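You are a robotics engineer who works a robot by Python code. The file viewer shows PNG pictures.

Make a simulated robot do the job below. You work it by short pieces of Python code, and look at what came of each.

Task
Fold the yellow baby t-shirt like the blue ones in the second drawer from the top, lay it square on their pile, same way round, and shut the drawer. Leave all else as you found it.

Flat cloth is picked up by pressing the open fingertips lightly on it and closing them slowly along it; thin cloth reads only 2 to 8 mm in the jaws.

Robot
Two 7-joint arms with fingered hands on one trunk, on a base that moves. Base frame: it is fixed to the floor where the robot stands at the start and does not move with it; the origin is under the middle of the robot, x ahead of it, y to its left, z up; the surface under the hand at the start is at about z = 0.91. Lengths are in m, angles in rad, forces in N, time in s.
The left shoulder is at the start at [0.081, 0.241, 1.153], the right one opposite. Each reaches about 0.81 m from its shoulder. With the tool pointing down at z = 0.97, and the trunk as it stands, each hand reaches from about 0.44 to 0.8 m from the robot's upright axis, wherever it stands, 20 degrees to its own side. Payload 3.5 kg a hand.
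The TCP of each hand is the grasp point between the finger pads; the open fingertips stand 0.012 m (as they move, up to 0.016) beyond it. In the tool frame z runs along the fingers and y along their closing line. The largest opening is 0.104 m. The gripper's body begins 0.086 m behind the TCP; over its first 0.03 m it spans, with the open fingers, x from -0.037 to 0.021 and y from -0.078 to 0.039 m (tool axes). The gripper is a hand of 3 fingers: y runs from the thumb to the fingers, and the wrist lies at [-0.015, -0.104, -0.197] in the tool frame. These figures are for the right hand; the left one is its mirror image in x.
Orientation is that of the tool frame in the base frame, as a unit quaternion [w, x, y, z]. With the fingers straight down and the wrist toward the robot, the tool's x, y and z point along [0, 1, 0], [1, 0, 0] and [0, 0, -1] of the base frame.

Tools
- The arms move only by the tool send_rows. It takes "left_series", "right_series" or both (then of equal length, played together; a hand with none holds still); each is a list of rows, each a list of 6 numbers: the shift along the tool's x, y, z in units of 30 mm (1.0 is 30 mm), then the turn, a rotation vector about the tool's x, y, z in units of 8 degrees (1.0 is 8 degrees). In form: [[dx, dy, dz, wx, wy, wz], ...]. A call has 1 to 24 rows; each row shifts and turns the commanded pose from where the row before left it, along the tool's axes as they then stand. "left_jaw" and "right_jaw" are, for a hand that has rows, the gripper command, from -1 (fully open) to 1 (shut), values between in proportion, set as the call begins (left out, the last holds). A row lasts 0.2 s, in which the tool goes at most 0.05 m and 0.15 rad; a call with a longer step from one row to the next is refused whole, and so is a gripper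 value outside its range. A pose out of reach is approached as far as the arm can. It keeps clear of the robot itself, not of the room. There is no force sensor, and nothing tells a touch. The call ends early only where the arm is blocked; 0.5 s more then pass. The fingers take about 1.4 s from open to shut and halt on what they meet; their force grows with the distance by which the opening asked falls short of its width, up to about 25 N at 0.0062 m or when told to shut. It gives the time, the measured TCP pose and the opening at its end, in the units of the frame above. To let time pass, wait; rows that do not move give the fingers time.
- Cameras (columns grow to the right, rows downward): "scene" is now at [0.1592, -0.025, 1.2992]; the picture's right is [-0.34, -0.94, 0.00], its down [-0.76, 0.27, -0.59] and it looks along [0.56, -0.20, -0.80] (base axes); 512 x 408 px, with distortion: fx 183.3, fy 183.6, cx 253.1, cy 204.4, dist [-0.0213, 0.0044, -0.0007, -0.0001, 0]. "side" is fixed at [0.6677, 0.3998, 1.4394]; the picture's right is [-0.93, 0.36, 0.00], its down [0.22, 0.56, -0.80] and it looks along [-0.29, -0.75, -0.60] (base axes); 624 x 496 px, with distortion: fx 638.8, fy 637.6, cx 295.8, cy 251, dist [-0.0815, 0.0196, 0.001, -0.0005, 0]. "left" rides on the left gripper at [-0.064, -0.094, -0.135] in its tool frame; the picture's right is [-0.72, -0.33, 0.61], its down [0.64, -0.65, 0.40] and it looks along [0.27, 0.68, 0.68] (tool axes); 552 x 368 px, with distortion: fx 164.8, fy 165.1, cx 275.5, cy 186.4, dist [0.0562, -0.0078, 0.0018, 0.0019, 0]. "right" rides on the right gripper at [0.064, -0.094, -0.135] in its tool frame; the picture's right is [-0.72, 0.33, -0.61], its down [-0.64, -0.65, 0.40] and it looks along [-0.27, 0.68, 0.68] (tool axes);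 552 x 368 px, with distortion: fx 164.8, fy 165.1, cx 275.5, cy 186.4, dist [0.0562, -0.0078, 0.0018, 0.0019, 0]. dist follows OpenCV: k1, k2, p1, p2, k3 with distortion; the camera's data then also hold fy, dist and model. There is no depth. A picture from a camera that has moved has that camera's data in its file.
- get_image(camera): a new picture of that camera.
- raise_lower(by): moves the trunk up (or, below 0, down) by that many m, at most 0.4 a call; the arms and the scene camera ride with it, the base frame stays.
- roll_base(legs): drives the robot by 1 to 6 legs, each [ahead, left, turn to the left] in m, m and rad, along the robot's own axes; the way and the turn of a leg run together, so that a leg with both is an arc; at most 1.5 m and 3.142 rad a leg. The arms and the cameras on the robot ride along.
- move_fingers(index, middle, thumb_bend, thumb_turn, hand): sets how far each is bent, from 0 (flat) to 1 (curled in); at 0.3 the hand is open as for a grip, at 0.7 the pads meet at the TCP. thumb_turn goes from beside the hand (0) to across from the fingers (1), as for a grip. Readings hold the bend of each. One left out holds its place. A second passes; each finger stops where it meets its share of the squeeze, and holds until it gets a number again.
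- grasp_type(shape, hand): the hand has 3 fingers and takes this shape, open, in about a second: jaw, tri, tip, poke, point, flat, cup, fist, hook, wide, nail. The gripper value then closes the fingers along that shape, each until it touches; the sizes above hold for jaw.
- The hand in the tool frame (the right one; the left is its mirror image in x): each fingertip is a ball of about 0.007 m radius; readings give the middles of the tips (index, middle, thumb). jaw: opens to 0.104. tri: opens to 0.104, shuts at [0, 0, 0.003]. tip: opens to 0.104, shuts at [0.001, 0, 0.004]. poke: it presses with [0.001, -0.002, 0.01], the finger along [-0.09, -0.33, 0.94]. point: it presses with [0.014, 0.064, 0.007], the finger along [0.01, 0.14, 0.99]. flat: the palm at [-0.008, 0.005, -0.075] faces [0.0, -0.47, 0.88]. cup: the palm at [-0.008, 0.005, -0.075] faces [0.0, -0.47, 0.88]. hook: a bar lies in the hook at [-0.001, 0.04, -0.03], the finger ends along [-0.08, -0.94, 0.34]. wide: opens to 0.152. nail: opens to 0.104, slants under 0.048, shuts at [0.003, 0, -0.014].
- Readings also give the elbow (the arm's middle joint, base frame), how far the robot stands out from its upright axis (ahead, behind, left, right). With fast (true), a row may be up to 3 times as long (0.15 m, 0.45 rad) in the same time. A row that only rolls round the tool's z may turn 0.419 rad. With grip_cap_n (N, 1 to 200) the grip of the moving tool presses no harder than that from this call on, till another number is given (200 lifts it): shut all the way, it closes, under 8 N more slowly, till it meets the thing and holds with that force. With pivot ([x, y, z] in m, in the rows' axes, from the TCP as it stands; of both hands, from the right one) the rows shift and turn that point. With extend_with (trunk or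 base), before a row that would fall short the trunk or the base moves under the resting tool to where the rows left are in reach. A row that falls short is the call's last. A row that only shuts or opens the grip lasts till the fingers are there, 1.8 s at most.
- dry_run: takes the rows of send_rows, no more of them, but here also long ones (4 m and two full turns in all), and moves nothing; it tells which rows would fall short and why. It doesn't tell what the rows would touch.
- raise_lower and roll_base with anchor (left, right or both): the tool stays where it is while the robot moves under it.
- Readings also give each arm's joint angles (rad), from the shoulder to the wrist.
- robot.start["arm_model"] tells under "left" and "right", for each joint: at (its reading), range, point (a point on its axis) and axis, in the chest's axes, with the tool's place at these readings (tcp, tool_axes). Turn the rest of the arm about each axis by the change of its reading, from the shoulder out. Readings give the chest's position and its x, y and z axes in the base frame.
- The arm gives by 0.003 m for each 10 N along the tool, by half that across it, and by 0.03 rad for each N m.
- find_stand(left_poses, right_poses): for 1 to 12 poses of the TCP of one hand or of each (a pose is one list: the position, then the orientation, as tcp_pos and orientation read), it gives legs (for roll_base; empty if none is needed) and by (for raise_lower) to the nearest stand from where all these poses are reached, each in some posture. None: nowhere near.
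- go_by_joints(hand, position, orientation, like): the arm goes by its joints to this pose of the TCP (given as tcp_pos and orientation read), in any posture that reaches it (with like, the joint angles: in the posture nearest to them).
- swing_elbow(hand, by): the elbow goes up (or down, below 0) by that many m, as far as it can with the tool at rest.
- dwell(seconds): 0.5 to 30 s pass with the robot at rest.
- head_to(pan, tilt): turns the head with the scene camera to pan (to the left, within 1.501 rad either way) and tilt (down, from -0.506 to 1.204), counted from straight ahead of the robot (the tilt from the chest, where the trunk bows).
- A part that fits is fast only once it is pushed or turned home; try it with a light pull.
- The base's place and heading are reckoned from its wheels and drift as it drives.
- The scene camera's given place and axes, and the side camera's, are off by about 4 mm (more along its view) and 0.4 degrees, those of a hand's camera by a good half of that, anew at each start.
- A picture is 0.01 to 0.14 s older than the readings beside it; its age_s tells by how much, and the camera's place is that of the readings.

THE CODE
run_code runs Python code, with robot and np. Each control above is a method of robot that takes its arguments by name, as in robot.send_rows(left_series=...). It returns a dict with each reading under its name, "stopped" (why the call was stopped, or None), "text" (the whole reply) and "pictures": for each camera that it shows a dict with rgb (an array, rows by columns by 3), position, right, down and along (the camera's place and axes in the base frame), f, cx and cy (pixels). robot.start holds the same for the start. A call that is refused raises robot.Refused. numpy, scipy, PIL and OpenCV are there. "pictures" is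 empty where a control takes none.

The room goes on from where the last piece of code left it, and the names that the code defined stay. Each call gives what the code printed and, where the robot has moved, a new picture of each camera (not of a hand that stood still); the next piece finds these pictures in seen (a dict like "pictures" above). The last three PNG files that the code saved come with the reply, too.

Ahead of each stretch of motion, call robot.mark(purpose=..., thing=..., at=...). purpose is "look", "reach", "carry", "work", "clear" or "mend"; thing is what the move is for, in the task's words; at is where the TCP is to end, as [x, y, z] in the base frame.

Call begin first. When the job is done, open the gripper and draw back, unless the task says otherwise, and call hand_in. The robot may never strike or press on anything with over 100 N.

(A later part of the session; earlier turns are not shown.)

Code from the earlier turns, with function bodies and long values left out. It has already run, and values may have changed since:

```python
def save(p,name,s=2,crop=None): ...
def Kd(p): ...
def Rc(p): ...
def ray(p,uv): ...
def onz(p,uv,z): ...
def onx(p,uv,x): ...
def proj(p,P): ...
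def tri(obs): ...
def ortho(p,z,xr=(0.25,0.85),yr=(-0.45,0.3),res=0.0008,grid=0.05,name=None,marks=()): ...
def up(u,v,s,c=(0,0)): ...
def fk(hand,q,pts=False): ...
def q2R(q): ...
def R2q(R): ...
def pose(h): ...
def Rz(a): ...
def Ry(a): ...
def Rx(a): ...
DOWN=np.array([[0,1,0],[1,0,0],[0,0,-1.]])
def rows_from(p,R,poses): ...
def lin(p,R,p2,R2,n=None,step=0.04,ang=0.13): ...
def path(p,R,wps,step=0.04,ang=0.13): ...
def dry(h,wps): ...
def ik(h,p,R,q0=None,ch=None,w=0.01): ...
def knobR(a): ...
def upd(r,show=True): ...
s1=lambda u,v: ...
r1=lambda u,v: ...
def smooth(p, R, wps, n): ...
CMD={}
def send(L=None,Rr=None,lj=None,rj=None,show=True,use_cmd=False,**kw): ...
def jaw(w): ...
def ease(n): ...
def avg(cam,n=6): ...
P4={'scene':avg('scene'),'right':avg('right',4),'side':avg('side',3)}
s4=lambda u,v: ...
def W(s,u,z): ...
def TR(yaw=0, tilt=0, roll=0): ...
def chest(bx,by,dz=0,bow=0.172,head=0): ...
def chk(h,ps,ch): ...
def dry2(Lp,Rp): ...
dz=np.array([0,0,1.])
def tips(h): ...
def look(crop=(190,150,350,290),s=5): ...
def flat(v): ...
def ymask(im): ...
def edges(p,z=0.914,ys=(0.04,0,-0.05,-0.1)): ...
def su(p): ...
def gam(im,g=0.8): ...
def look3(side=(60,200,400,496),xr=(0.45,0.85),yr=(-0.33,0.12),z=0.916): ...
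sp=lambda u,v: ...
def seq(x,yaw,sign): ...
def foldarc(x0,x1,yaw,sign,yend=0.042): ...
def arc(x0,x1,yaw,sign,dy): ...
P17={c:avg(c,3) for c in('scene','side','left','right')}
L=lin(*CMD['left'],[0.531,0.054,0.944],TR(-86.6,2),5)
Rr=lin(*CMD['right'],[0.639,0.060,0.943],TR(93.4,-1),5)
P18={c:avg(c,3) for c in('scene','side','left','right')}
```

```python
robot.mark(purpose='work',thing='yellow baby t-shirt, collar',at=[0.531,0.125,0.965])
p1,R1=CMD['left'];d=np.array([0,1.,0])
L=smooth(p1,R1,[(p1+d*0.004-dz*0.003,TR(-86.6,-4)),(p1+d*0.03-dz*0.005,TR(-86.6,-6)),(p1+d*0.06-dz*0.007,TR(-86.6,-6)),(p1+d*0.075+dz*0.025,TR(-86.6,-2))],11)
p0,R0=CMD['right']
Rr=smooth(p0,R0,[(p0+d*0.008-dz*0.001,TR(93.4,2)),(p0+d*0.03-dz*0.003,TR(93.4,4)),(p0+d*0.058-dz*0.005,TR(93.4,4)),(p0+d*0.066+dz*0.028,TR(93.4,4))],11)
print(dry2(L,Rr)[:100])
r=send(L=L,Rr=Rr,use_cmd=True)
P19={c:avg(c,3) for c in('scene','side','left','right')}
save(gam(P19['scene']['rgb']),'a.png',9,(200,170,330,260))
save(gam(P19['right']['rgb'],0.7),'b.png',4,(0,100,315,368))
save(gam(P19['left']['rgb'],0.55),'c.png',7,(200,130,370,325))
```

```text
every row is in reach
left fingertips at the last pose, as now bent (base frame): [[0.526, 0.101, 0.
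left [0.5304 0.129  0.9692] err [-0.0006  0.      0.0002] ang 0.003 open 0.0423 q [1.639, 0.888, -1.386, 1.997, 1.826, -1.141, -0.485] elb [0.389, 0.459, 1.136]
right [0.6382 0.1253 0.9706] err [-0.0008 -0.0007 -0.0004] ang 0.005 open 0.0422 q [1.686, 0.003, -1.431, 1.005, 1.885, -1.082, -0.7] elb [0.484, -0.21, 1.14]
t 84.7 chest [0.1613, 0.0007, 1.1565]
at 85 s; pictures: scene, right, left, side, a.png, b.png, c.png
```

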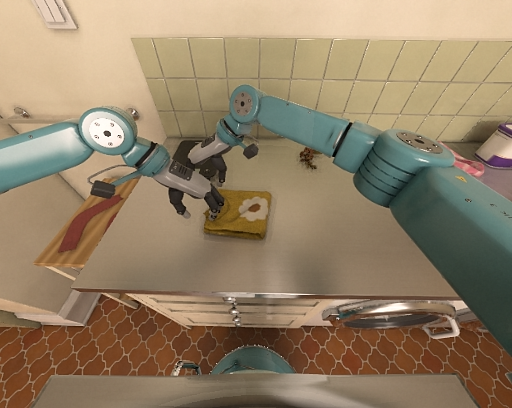

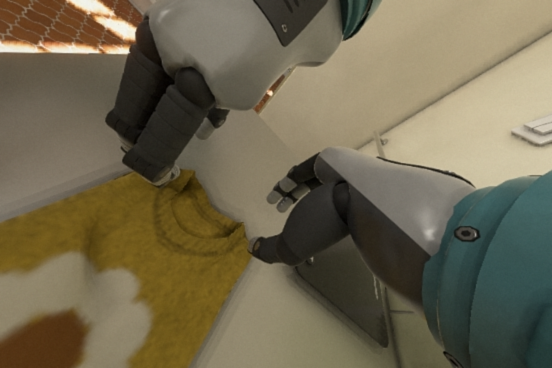

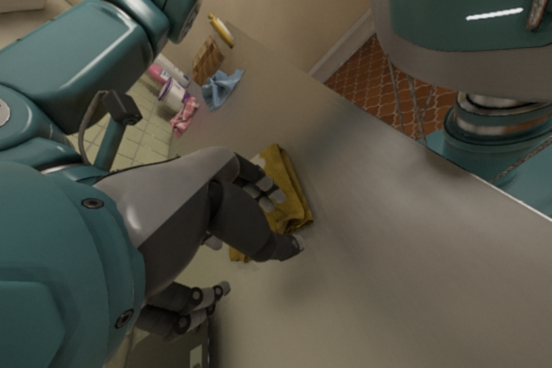

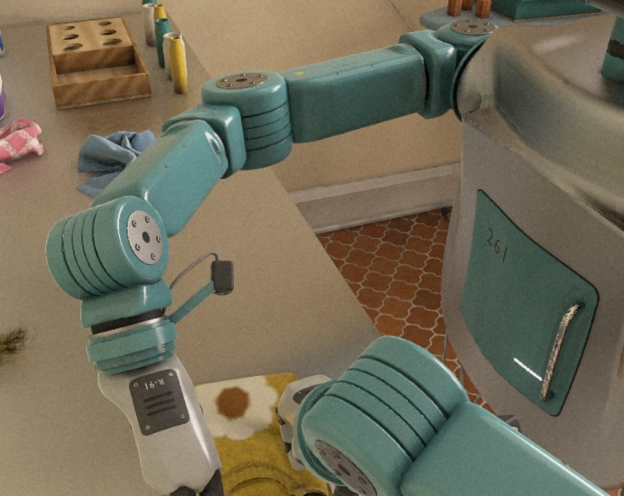

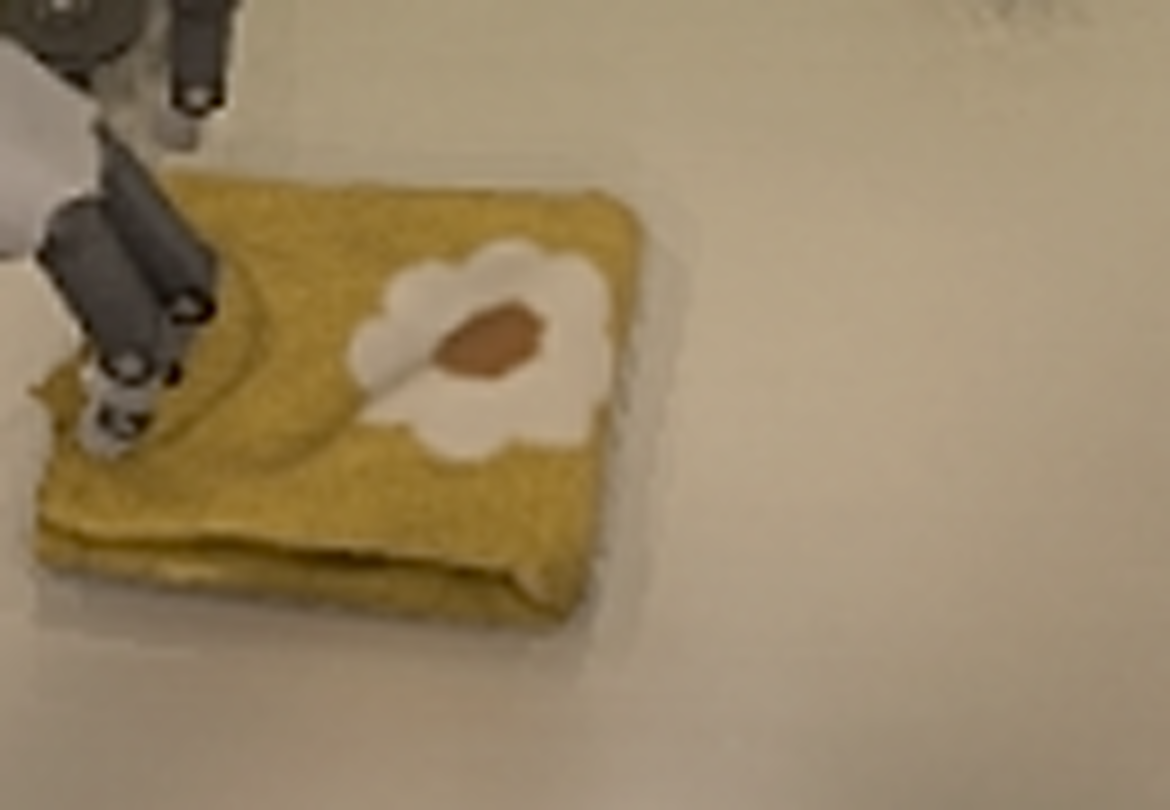

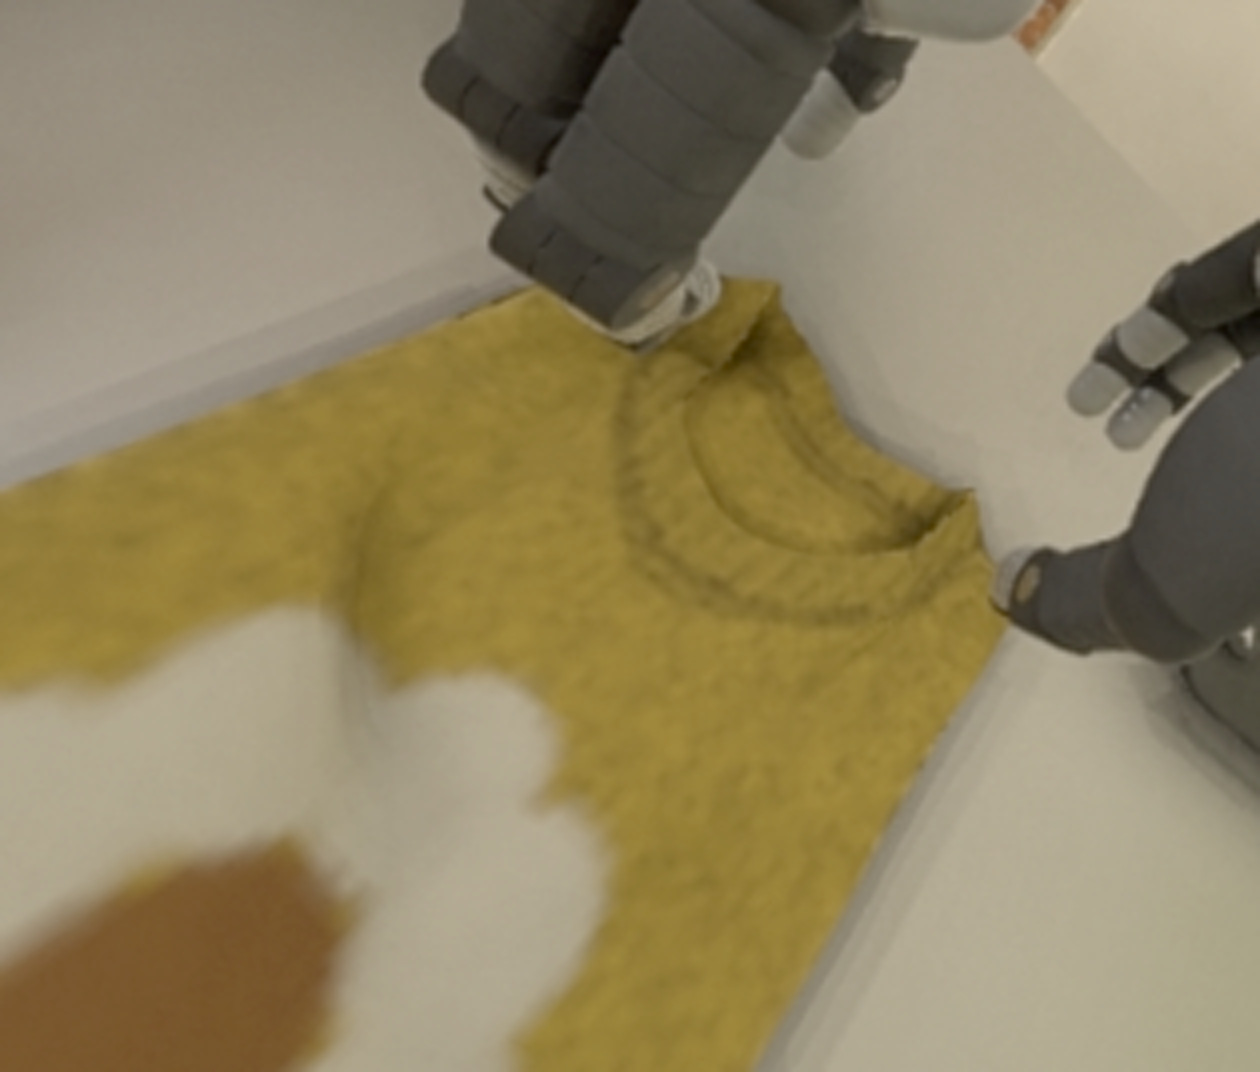

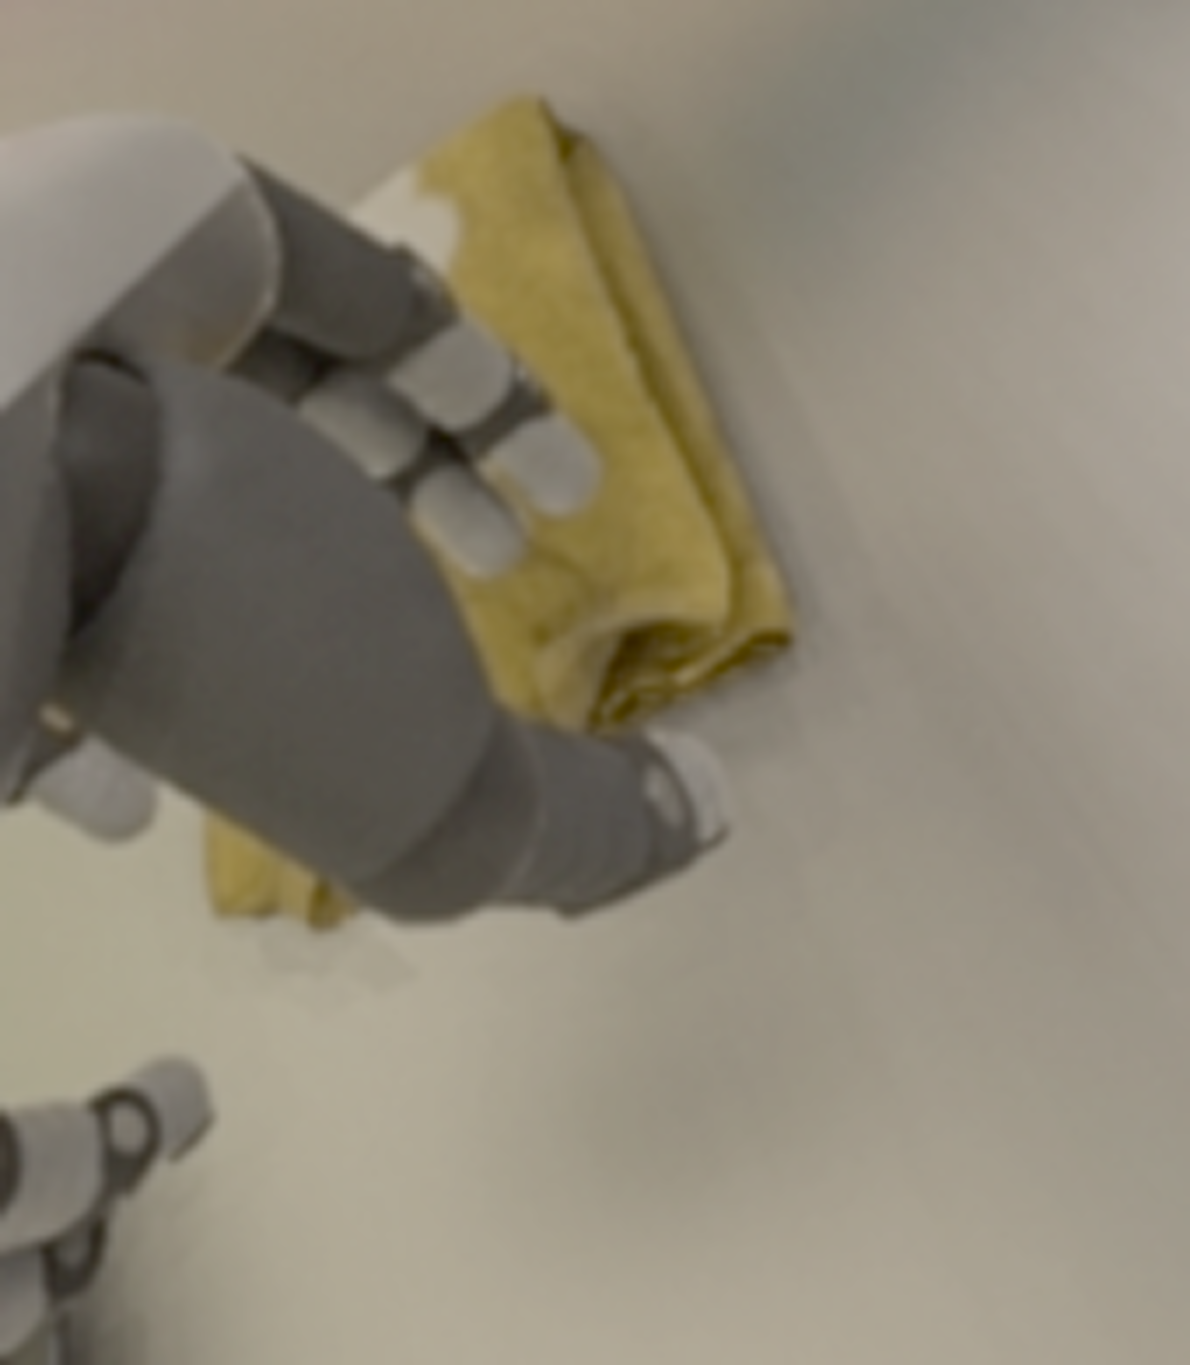

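```python
kw=dict(xr=(0.46,0.72),yr=(-0.10,0.18),res=0.0003,grid=0.02)
ortho(dict(P19['scene'],rgb=gam(P19['scene']['rgb'])),0.925,name='a.png',**kw)
ortho(dict(P19['right'],rgb=gam(P19['right']['rgb'])),0.925,name='b.png',**kw)
print(tri([(P19['side'],(233.5,402.5)),(P19['scene'],up(490,340,9,(200,170)))]))
ortho(dict(P4['scene'],rgb=gam(P4['scene']['rgb'])),0.0,xr=(-0.5,1.1),yr=(-0.3,1.7),res=0.002,grid=0.1,name='c.png');
```

```text
(array([ 0.5767, -0.0008,  0.945 ]), [0.0029, 0.0029])
at 85 s; pictures: a.png, b.png, c.png
```

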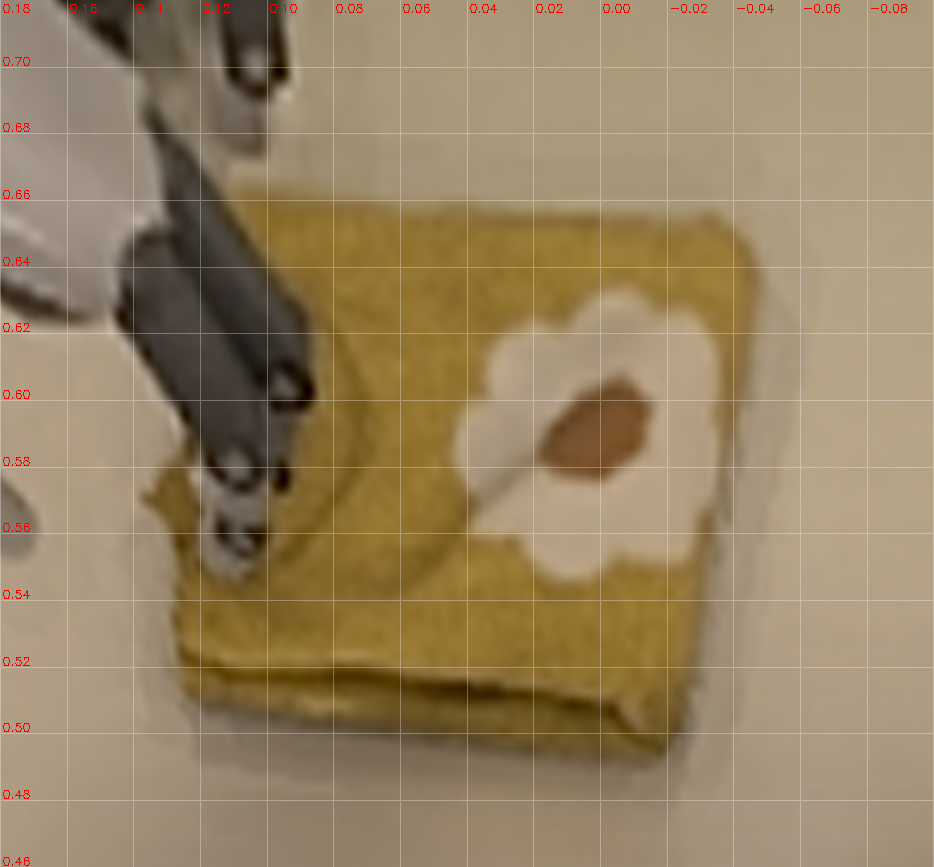

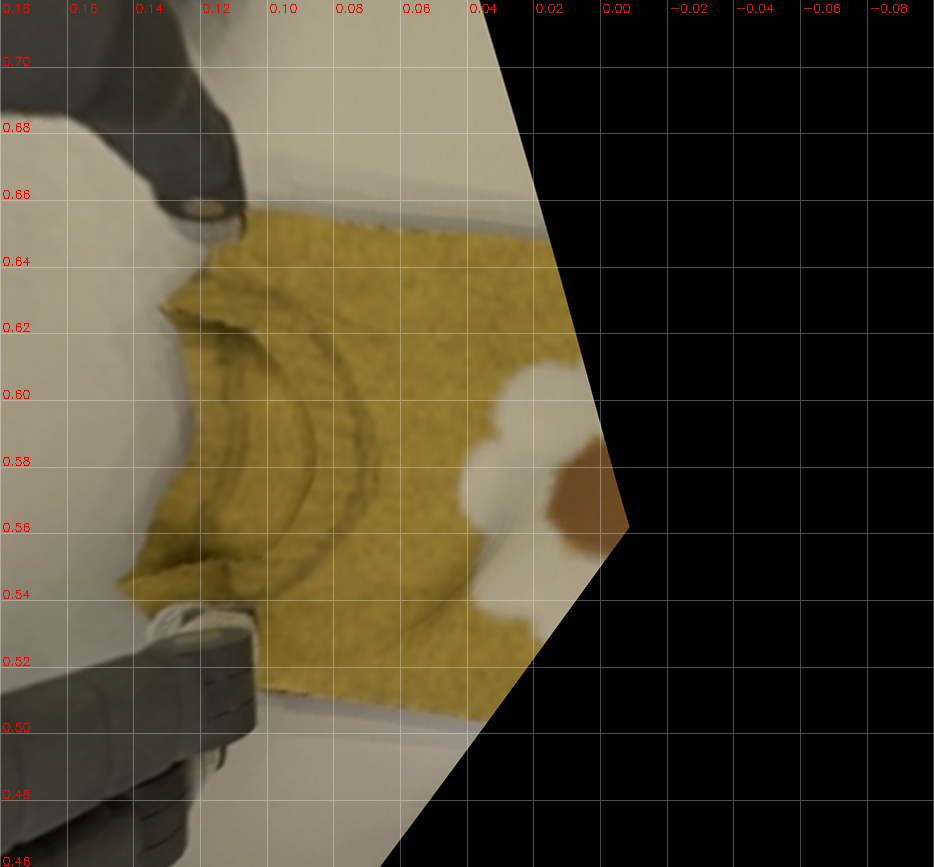

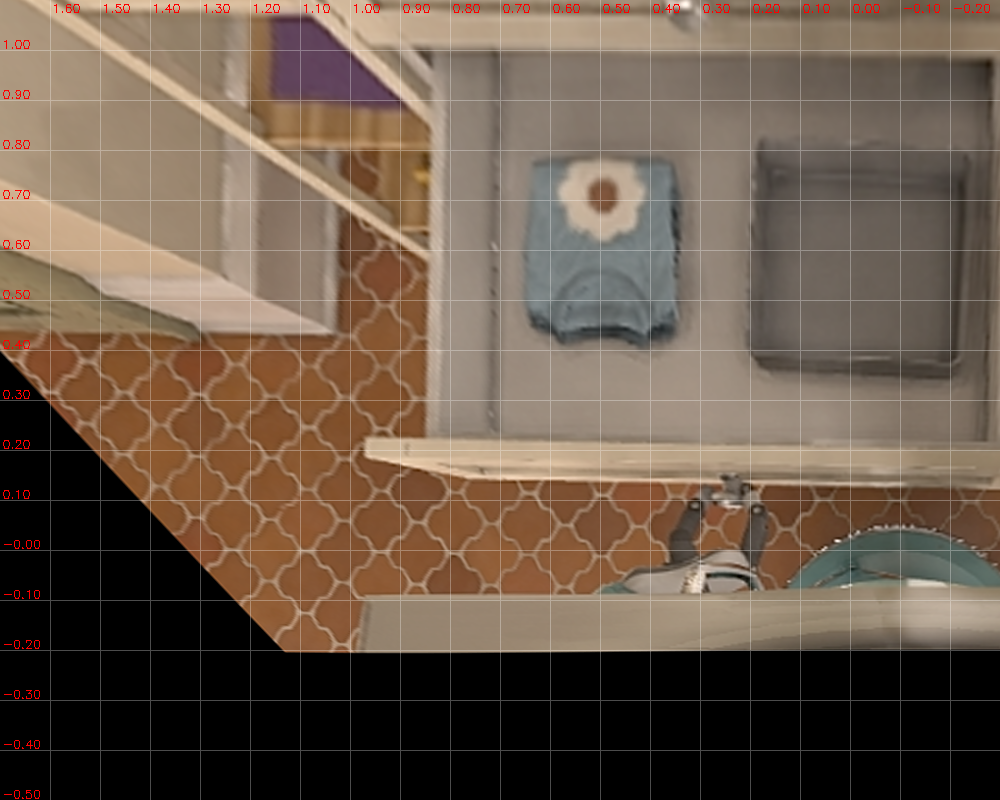

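```python
PG=np.array([0.592,0.030,0.931]);RP=Rz(41)@Ry(-1)@DOWN
cen0=np.array([0.5775,0.0525,0]);cen1=np.array([0.418,0.193,0]);ROT=94.9
def slide(t): 
    Q=Rz(ROT*t);return (cen0+(cen1-cen0)*t+Q@(PG-cen0),Q@RP)
pl,Rl=pose('left');pr,Rr_=pose('right')
Rr=smooth(pr,Rr_,[([0.612,0.07,0.978],TR(64,2)),(PG+dz*0.04,RP)],9)+lin(PG+dz*0.04,RP,PG,RP,5)
L=smooth(pl,Rl,[([0.53,0.22,0.995],TR(-70,3)),([0.58,0.40,1.02],TR(-35,10))],14)
print(dry2([L[i] for i in(3,7,10,13)]+[L[-1]]*4,[Rr[i] for i in(3,7,10,13)]+[slide(t) for t in(0.25,0.5,0.75,1)]))
```

```text
every row is in reach
left fingertips at the last pose, as now bent (base frame): [[0.599, 0.378, 1.022], [0.609, 0.392, 1.022], [0.557, 0.417, 1.013]]
right fingertips at the last pose, as now bent (base frame): [[0.415, 0.226, 0.927], [0.427, 0.238, 0.927], [0.46, 0.19, 0.927]]
at 85 s; pictures: scene, side
```

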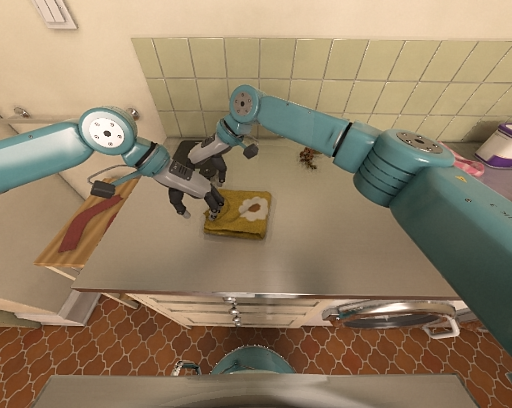

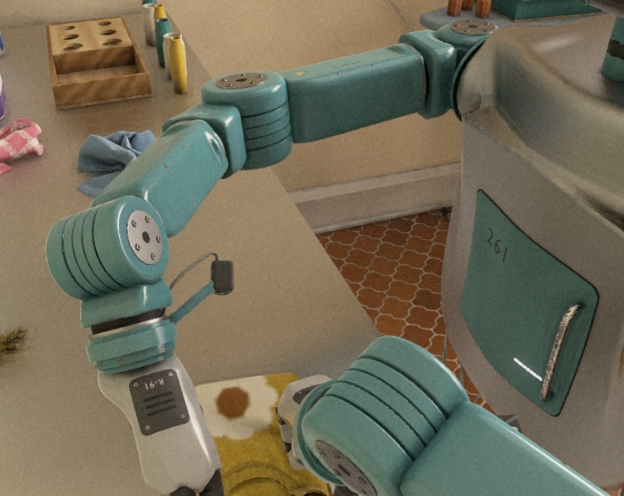

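```python
robot.mark(purpose='reach',thing='folded yellow t-shirt',at=list(PG))
r=send(L=L,Rr=Rr,rj=jaw(0.054))
print(tips('right'))
P20={c:avg(c,3) for c in('scene','side','right')}
save(gam(P20['scene']['rgb']),'a.png',9,(180,170,310,260))
save(gam(P20['right']['rgb'],0.7),'b.png',4,(80,100,380,368))
save(gam(P20['side']['rgb'],0.7),'c.png',6,(140,330,340,496))
```

```text
left [0.5792 0.4003 1.0206] err [-0.0008  0.0003  0.0006] ang 0.004 open 0.0423 q [1.573, 1.573, -1.26, 1.859, 1.929, -0.941, -0.44] elb [0.205, 0.543, 1.158]
right [0.5921 0.0305 0.9313] err [0.0001 0.0005 0.0003] ang 0.009 open 0.0525 q [1.841, 0.379, -1.775, 1.892, 1.033, -0.963, 1.025] elb [0.473, -0.323, 1.177]
t 88.0 chest [0.1608, 0.0006, 1.157]
[[0.6144 0.0577 0.9283]
 [0.626  0.0445 0.9283]
 [0.5657 0.0069 0.9279]]
at 88 s; pictures: scene, right, left, side, a.png, b.png, c.png
```

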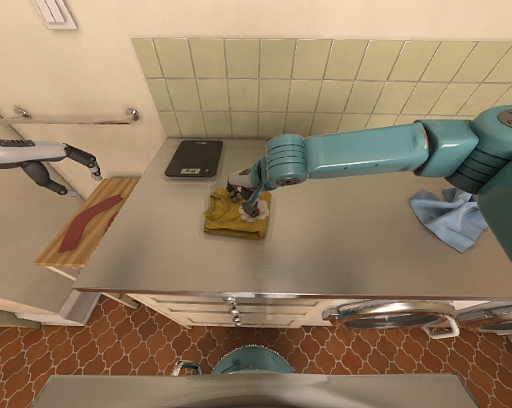

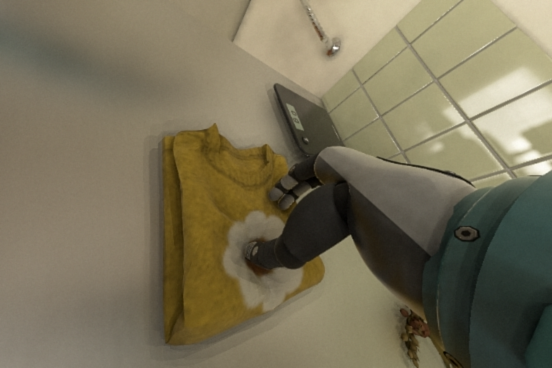

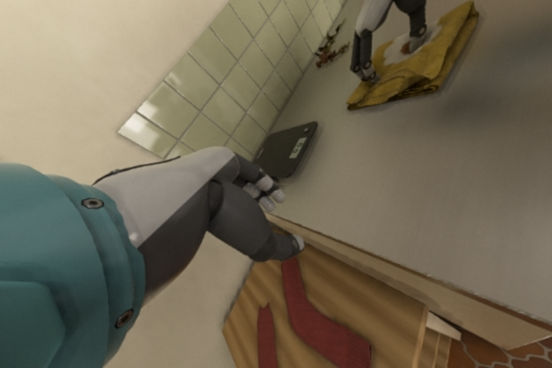

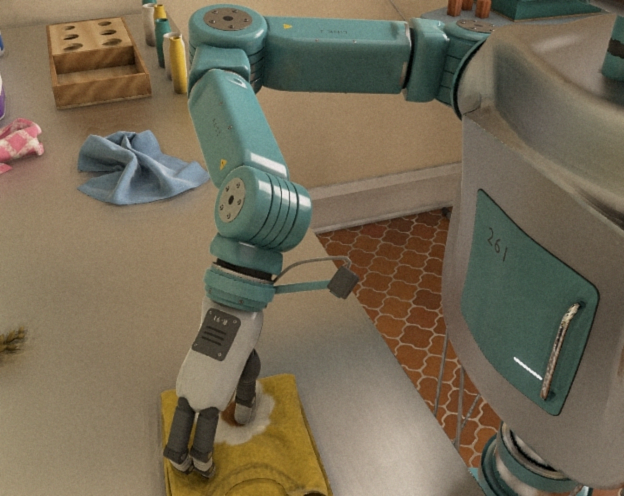

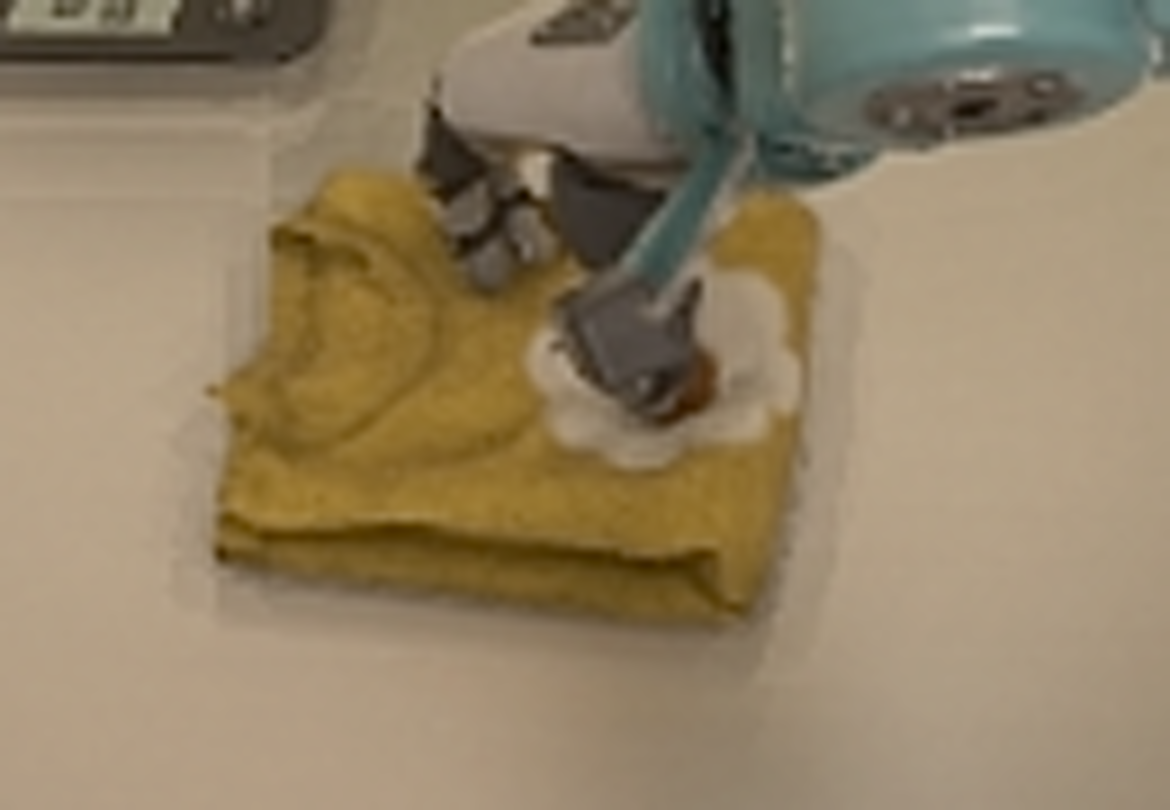

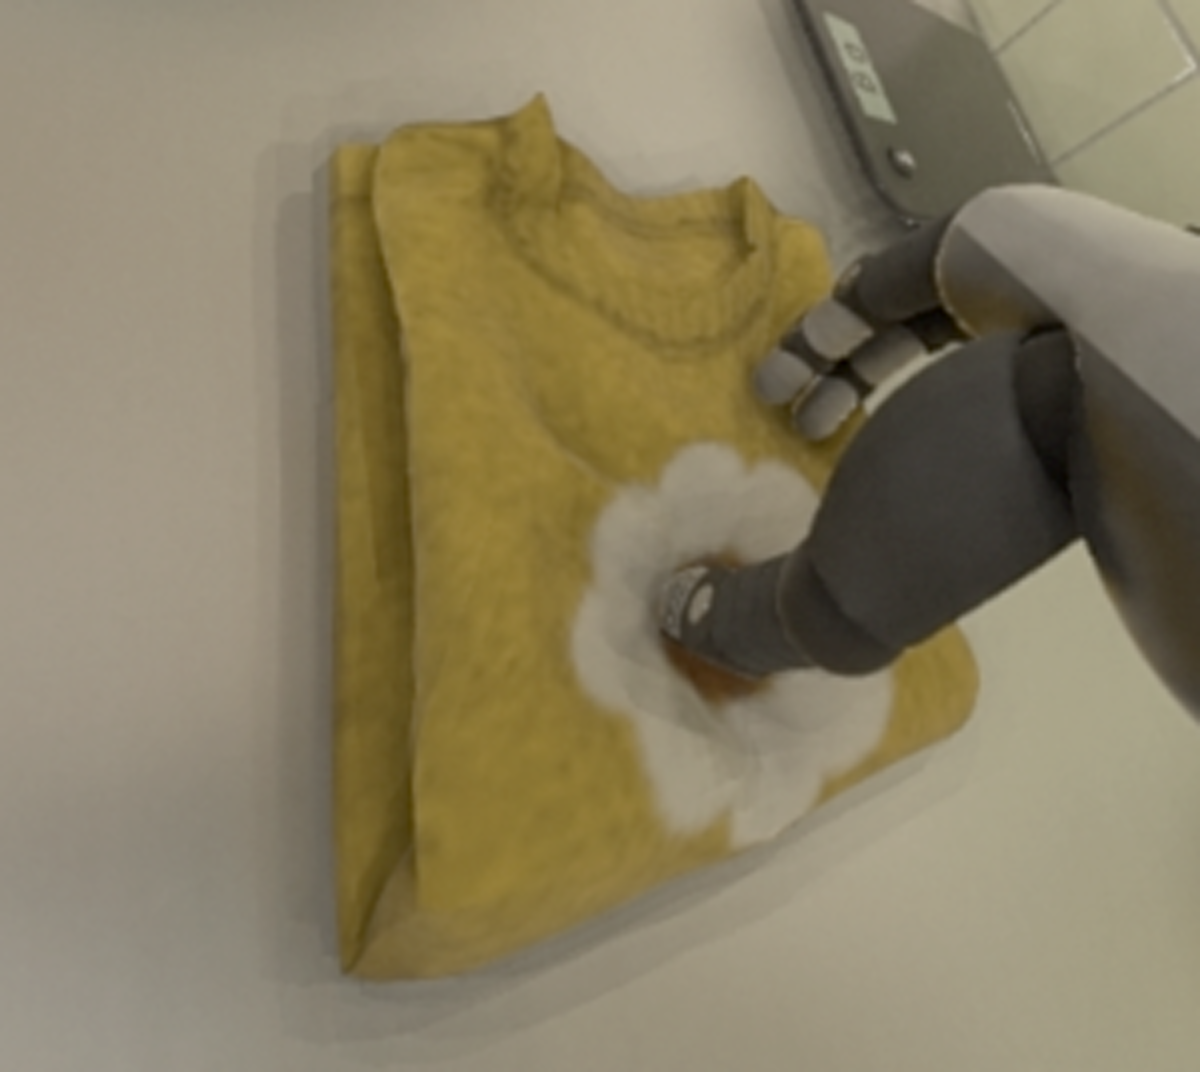

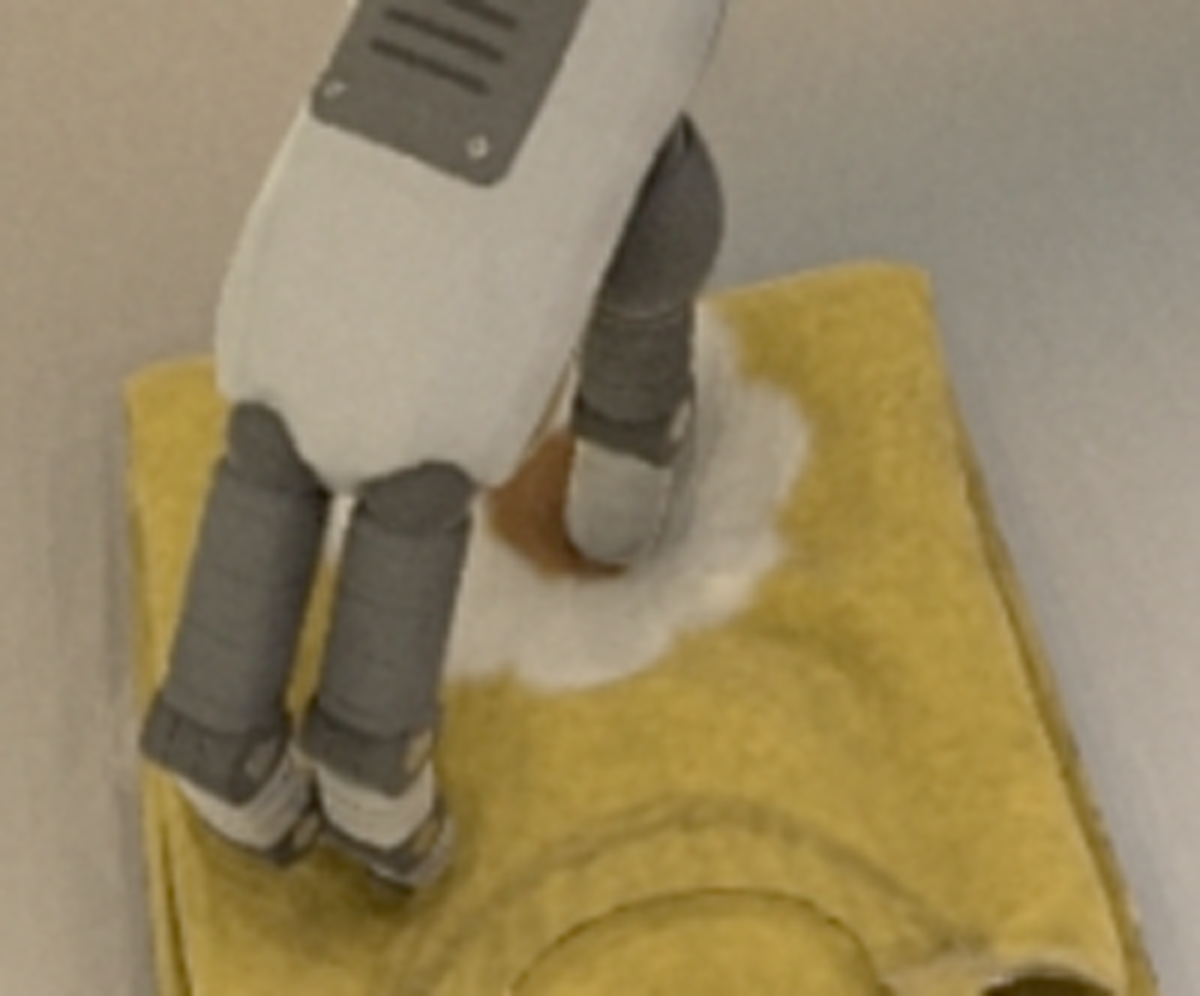

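```python
robot.mark(purpose='carry',thing='folded yellow t-shirt',at=list(slide(1)[0]))
r=send(Rr=[slide(0.5*t) for t in ease(11)],use_cmd=True)
P21={c:avg(c,3) for c in('scene','right','left')}
save(gam(P21['right']['rgb'],0.7),'b.png',4,(80,100,380,368))
ortho(dict(P21['scene'],rgb=gam(P21['scene']['rgb'])),0.925,name='a.png',xr=(0.34,0.68),yr=(-0.05,0.3),res=0.0004,grid=0.02);
```

```text
right [0.5243 0.1191 0.9312] err [0.0002 0.0009 0.0002] ang 0.004 open 0.0559 q [1.77, 0.18, -1.691, 1.663, 1.63, -0.789, -0.073] elb [0.485, -0.263, 1.158]
t 90.7 chest [0.1611, 0.0007, 1.1566]
at 91 s; pictures: scene, right, side, b.png, a.png
```

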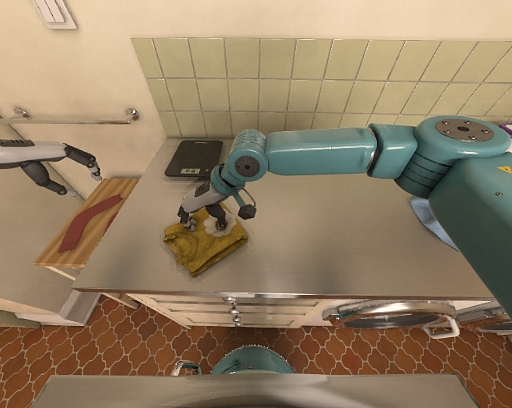

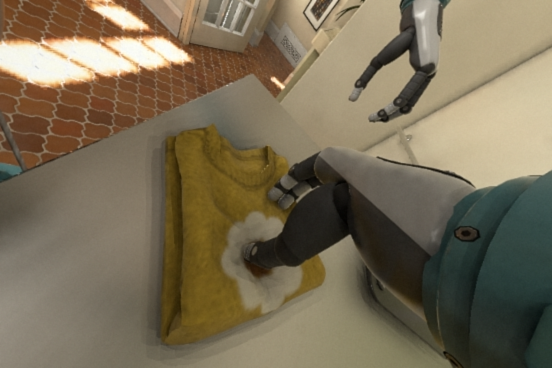

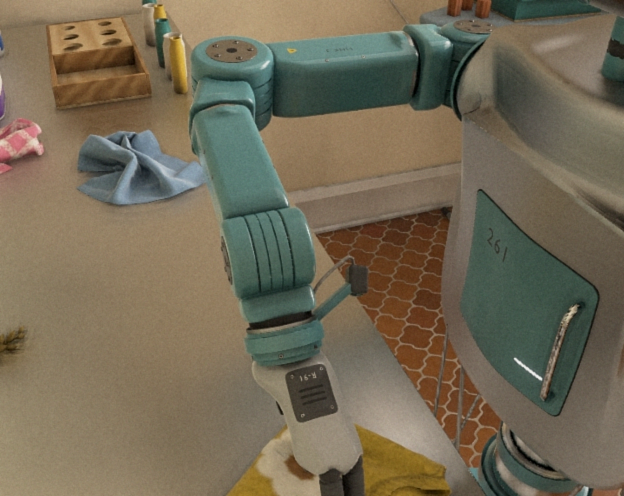

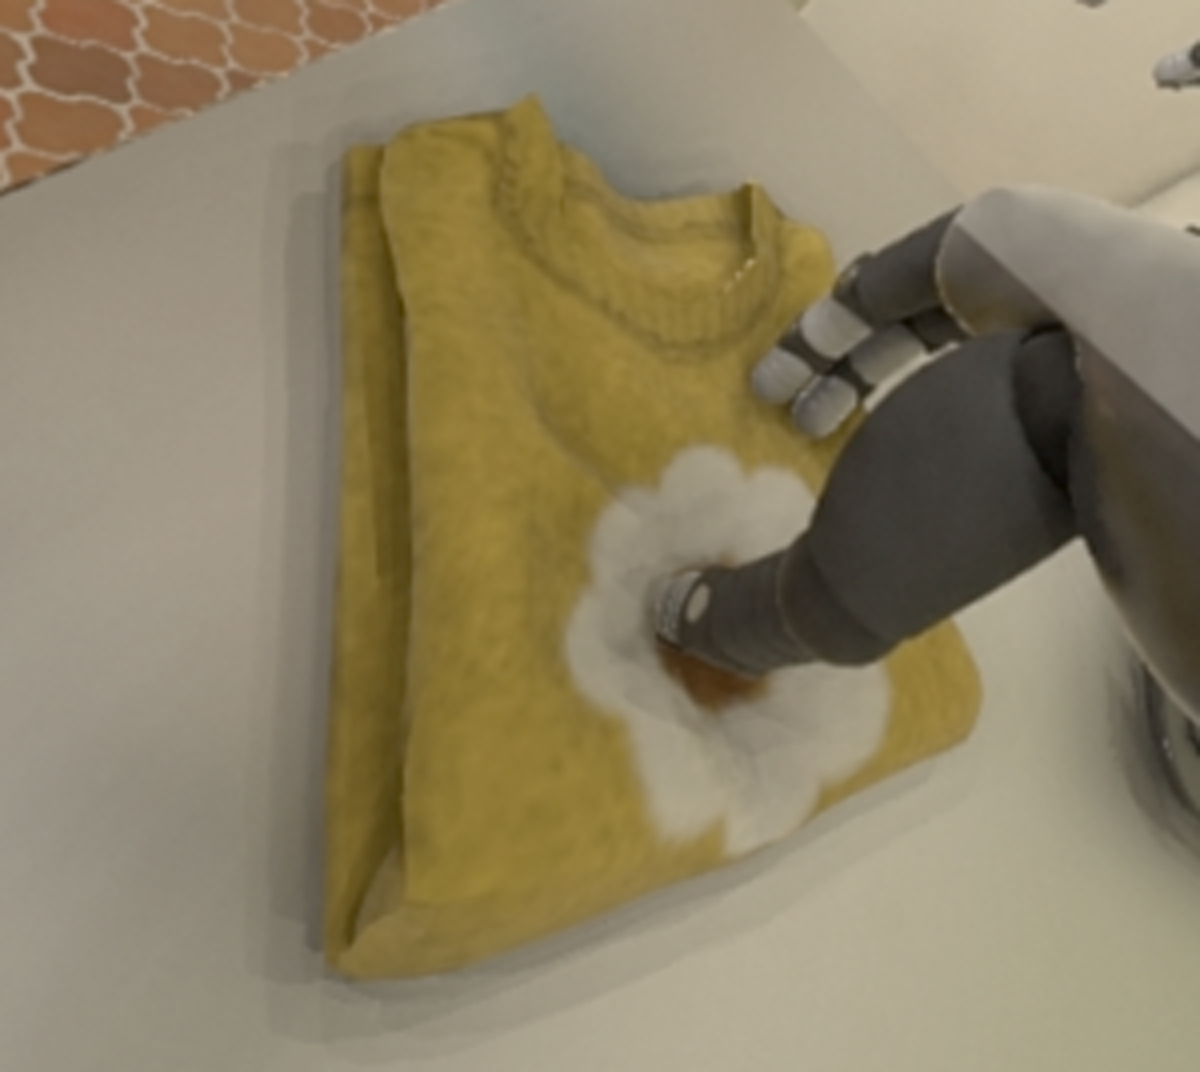

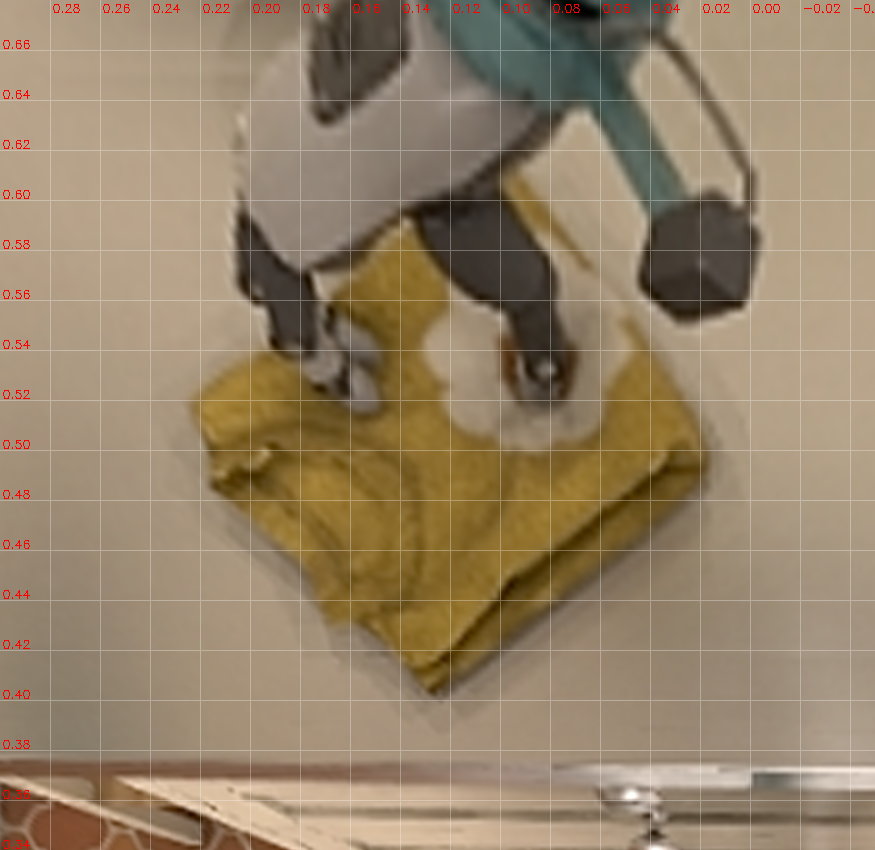

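```python
def slide2(t):
    Q=Rz(ROT*t+3.0*(t-0.5)*2);return (cen0+(cen1-cen0)*t+Q@(PG-cen0),Q@RP)
r=send(Rr=[slide2(0.5+0.5*t) for t in ease(11)],use_cmd=True)
P22={c:avg(c,3) for c in('scene','right','left')}
save(gam(P22['right']['rgb'],0.7),'b.png',4,(80,100,380,368))
ortho(dict(P22['scene'],rgb=gam(P22['scene']['rgb'])),0.915,name='a.png',xr=(0.28,0.58),yr=(0.03,0.36),res=0.00035,grid=0.02)
ortho(dict(P22['right'],rgb=gam(P22['right']['rgb'])),0.92,name='c.png',xr=(0.28,0.58),yr=(0.03,0.36),res=0.00035,grid=0.02);
```

```text
right [0.4382 0.2112 0.9306] err [-0.0001  0.0007 -0.0004] ang 0.009 open 0.0347 q [1.628, -0.298, -1.524, 1.122, 2.012, -1.244, -1.087] elb [0.46, -0.121, 1.123]
t 93.3 chest [0.161, 0.0009, 1.1567]
at 93 s; pictures: scene, right, side, b.png, a.png, c.png
```

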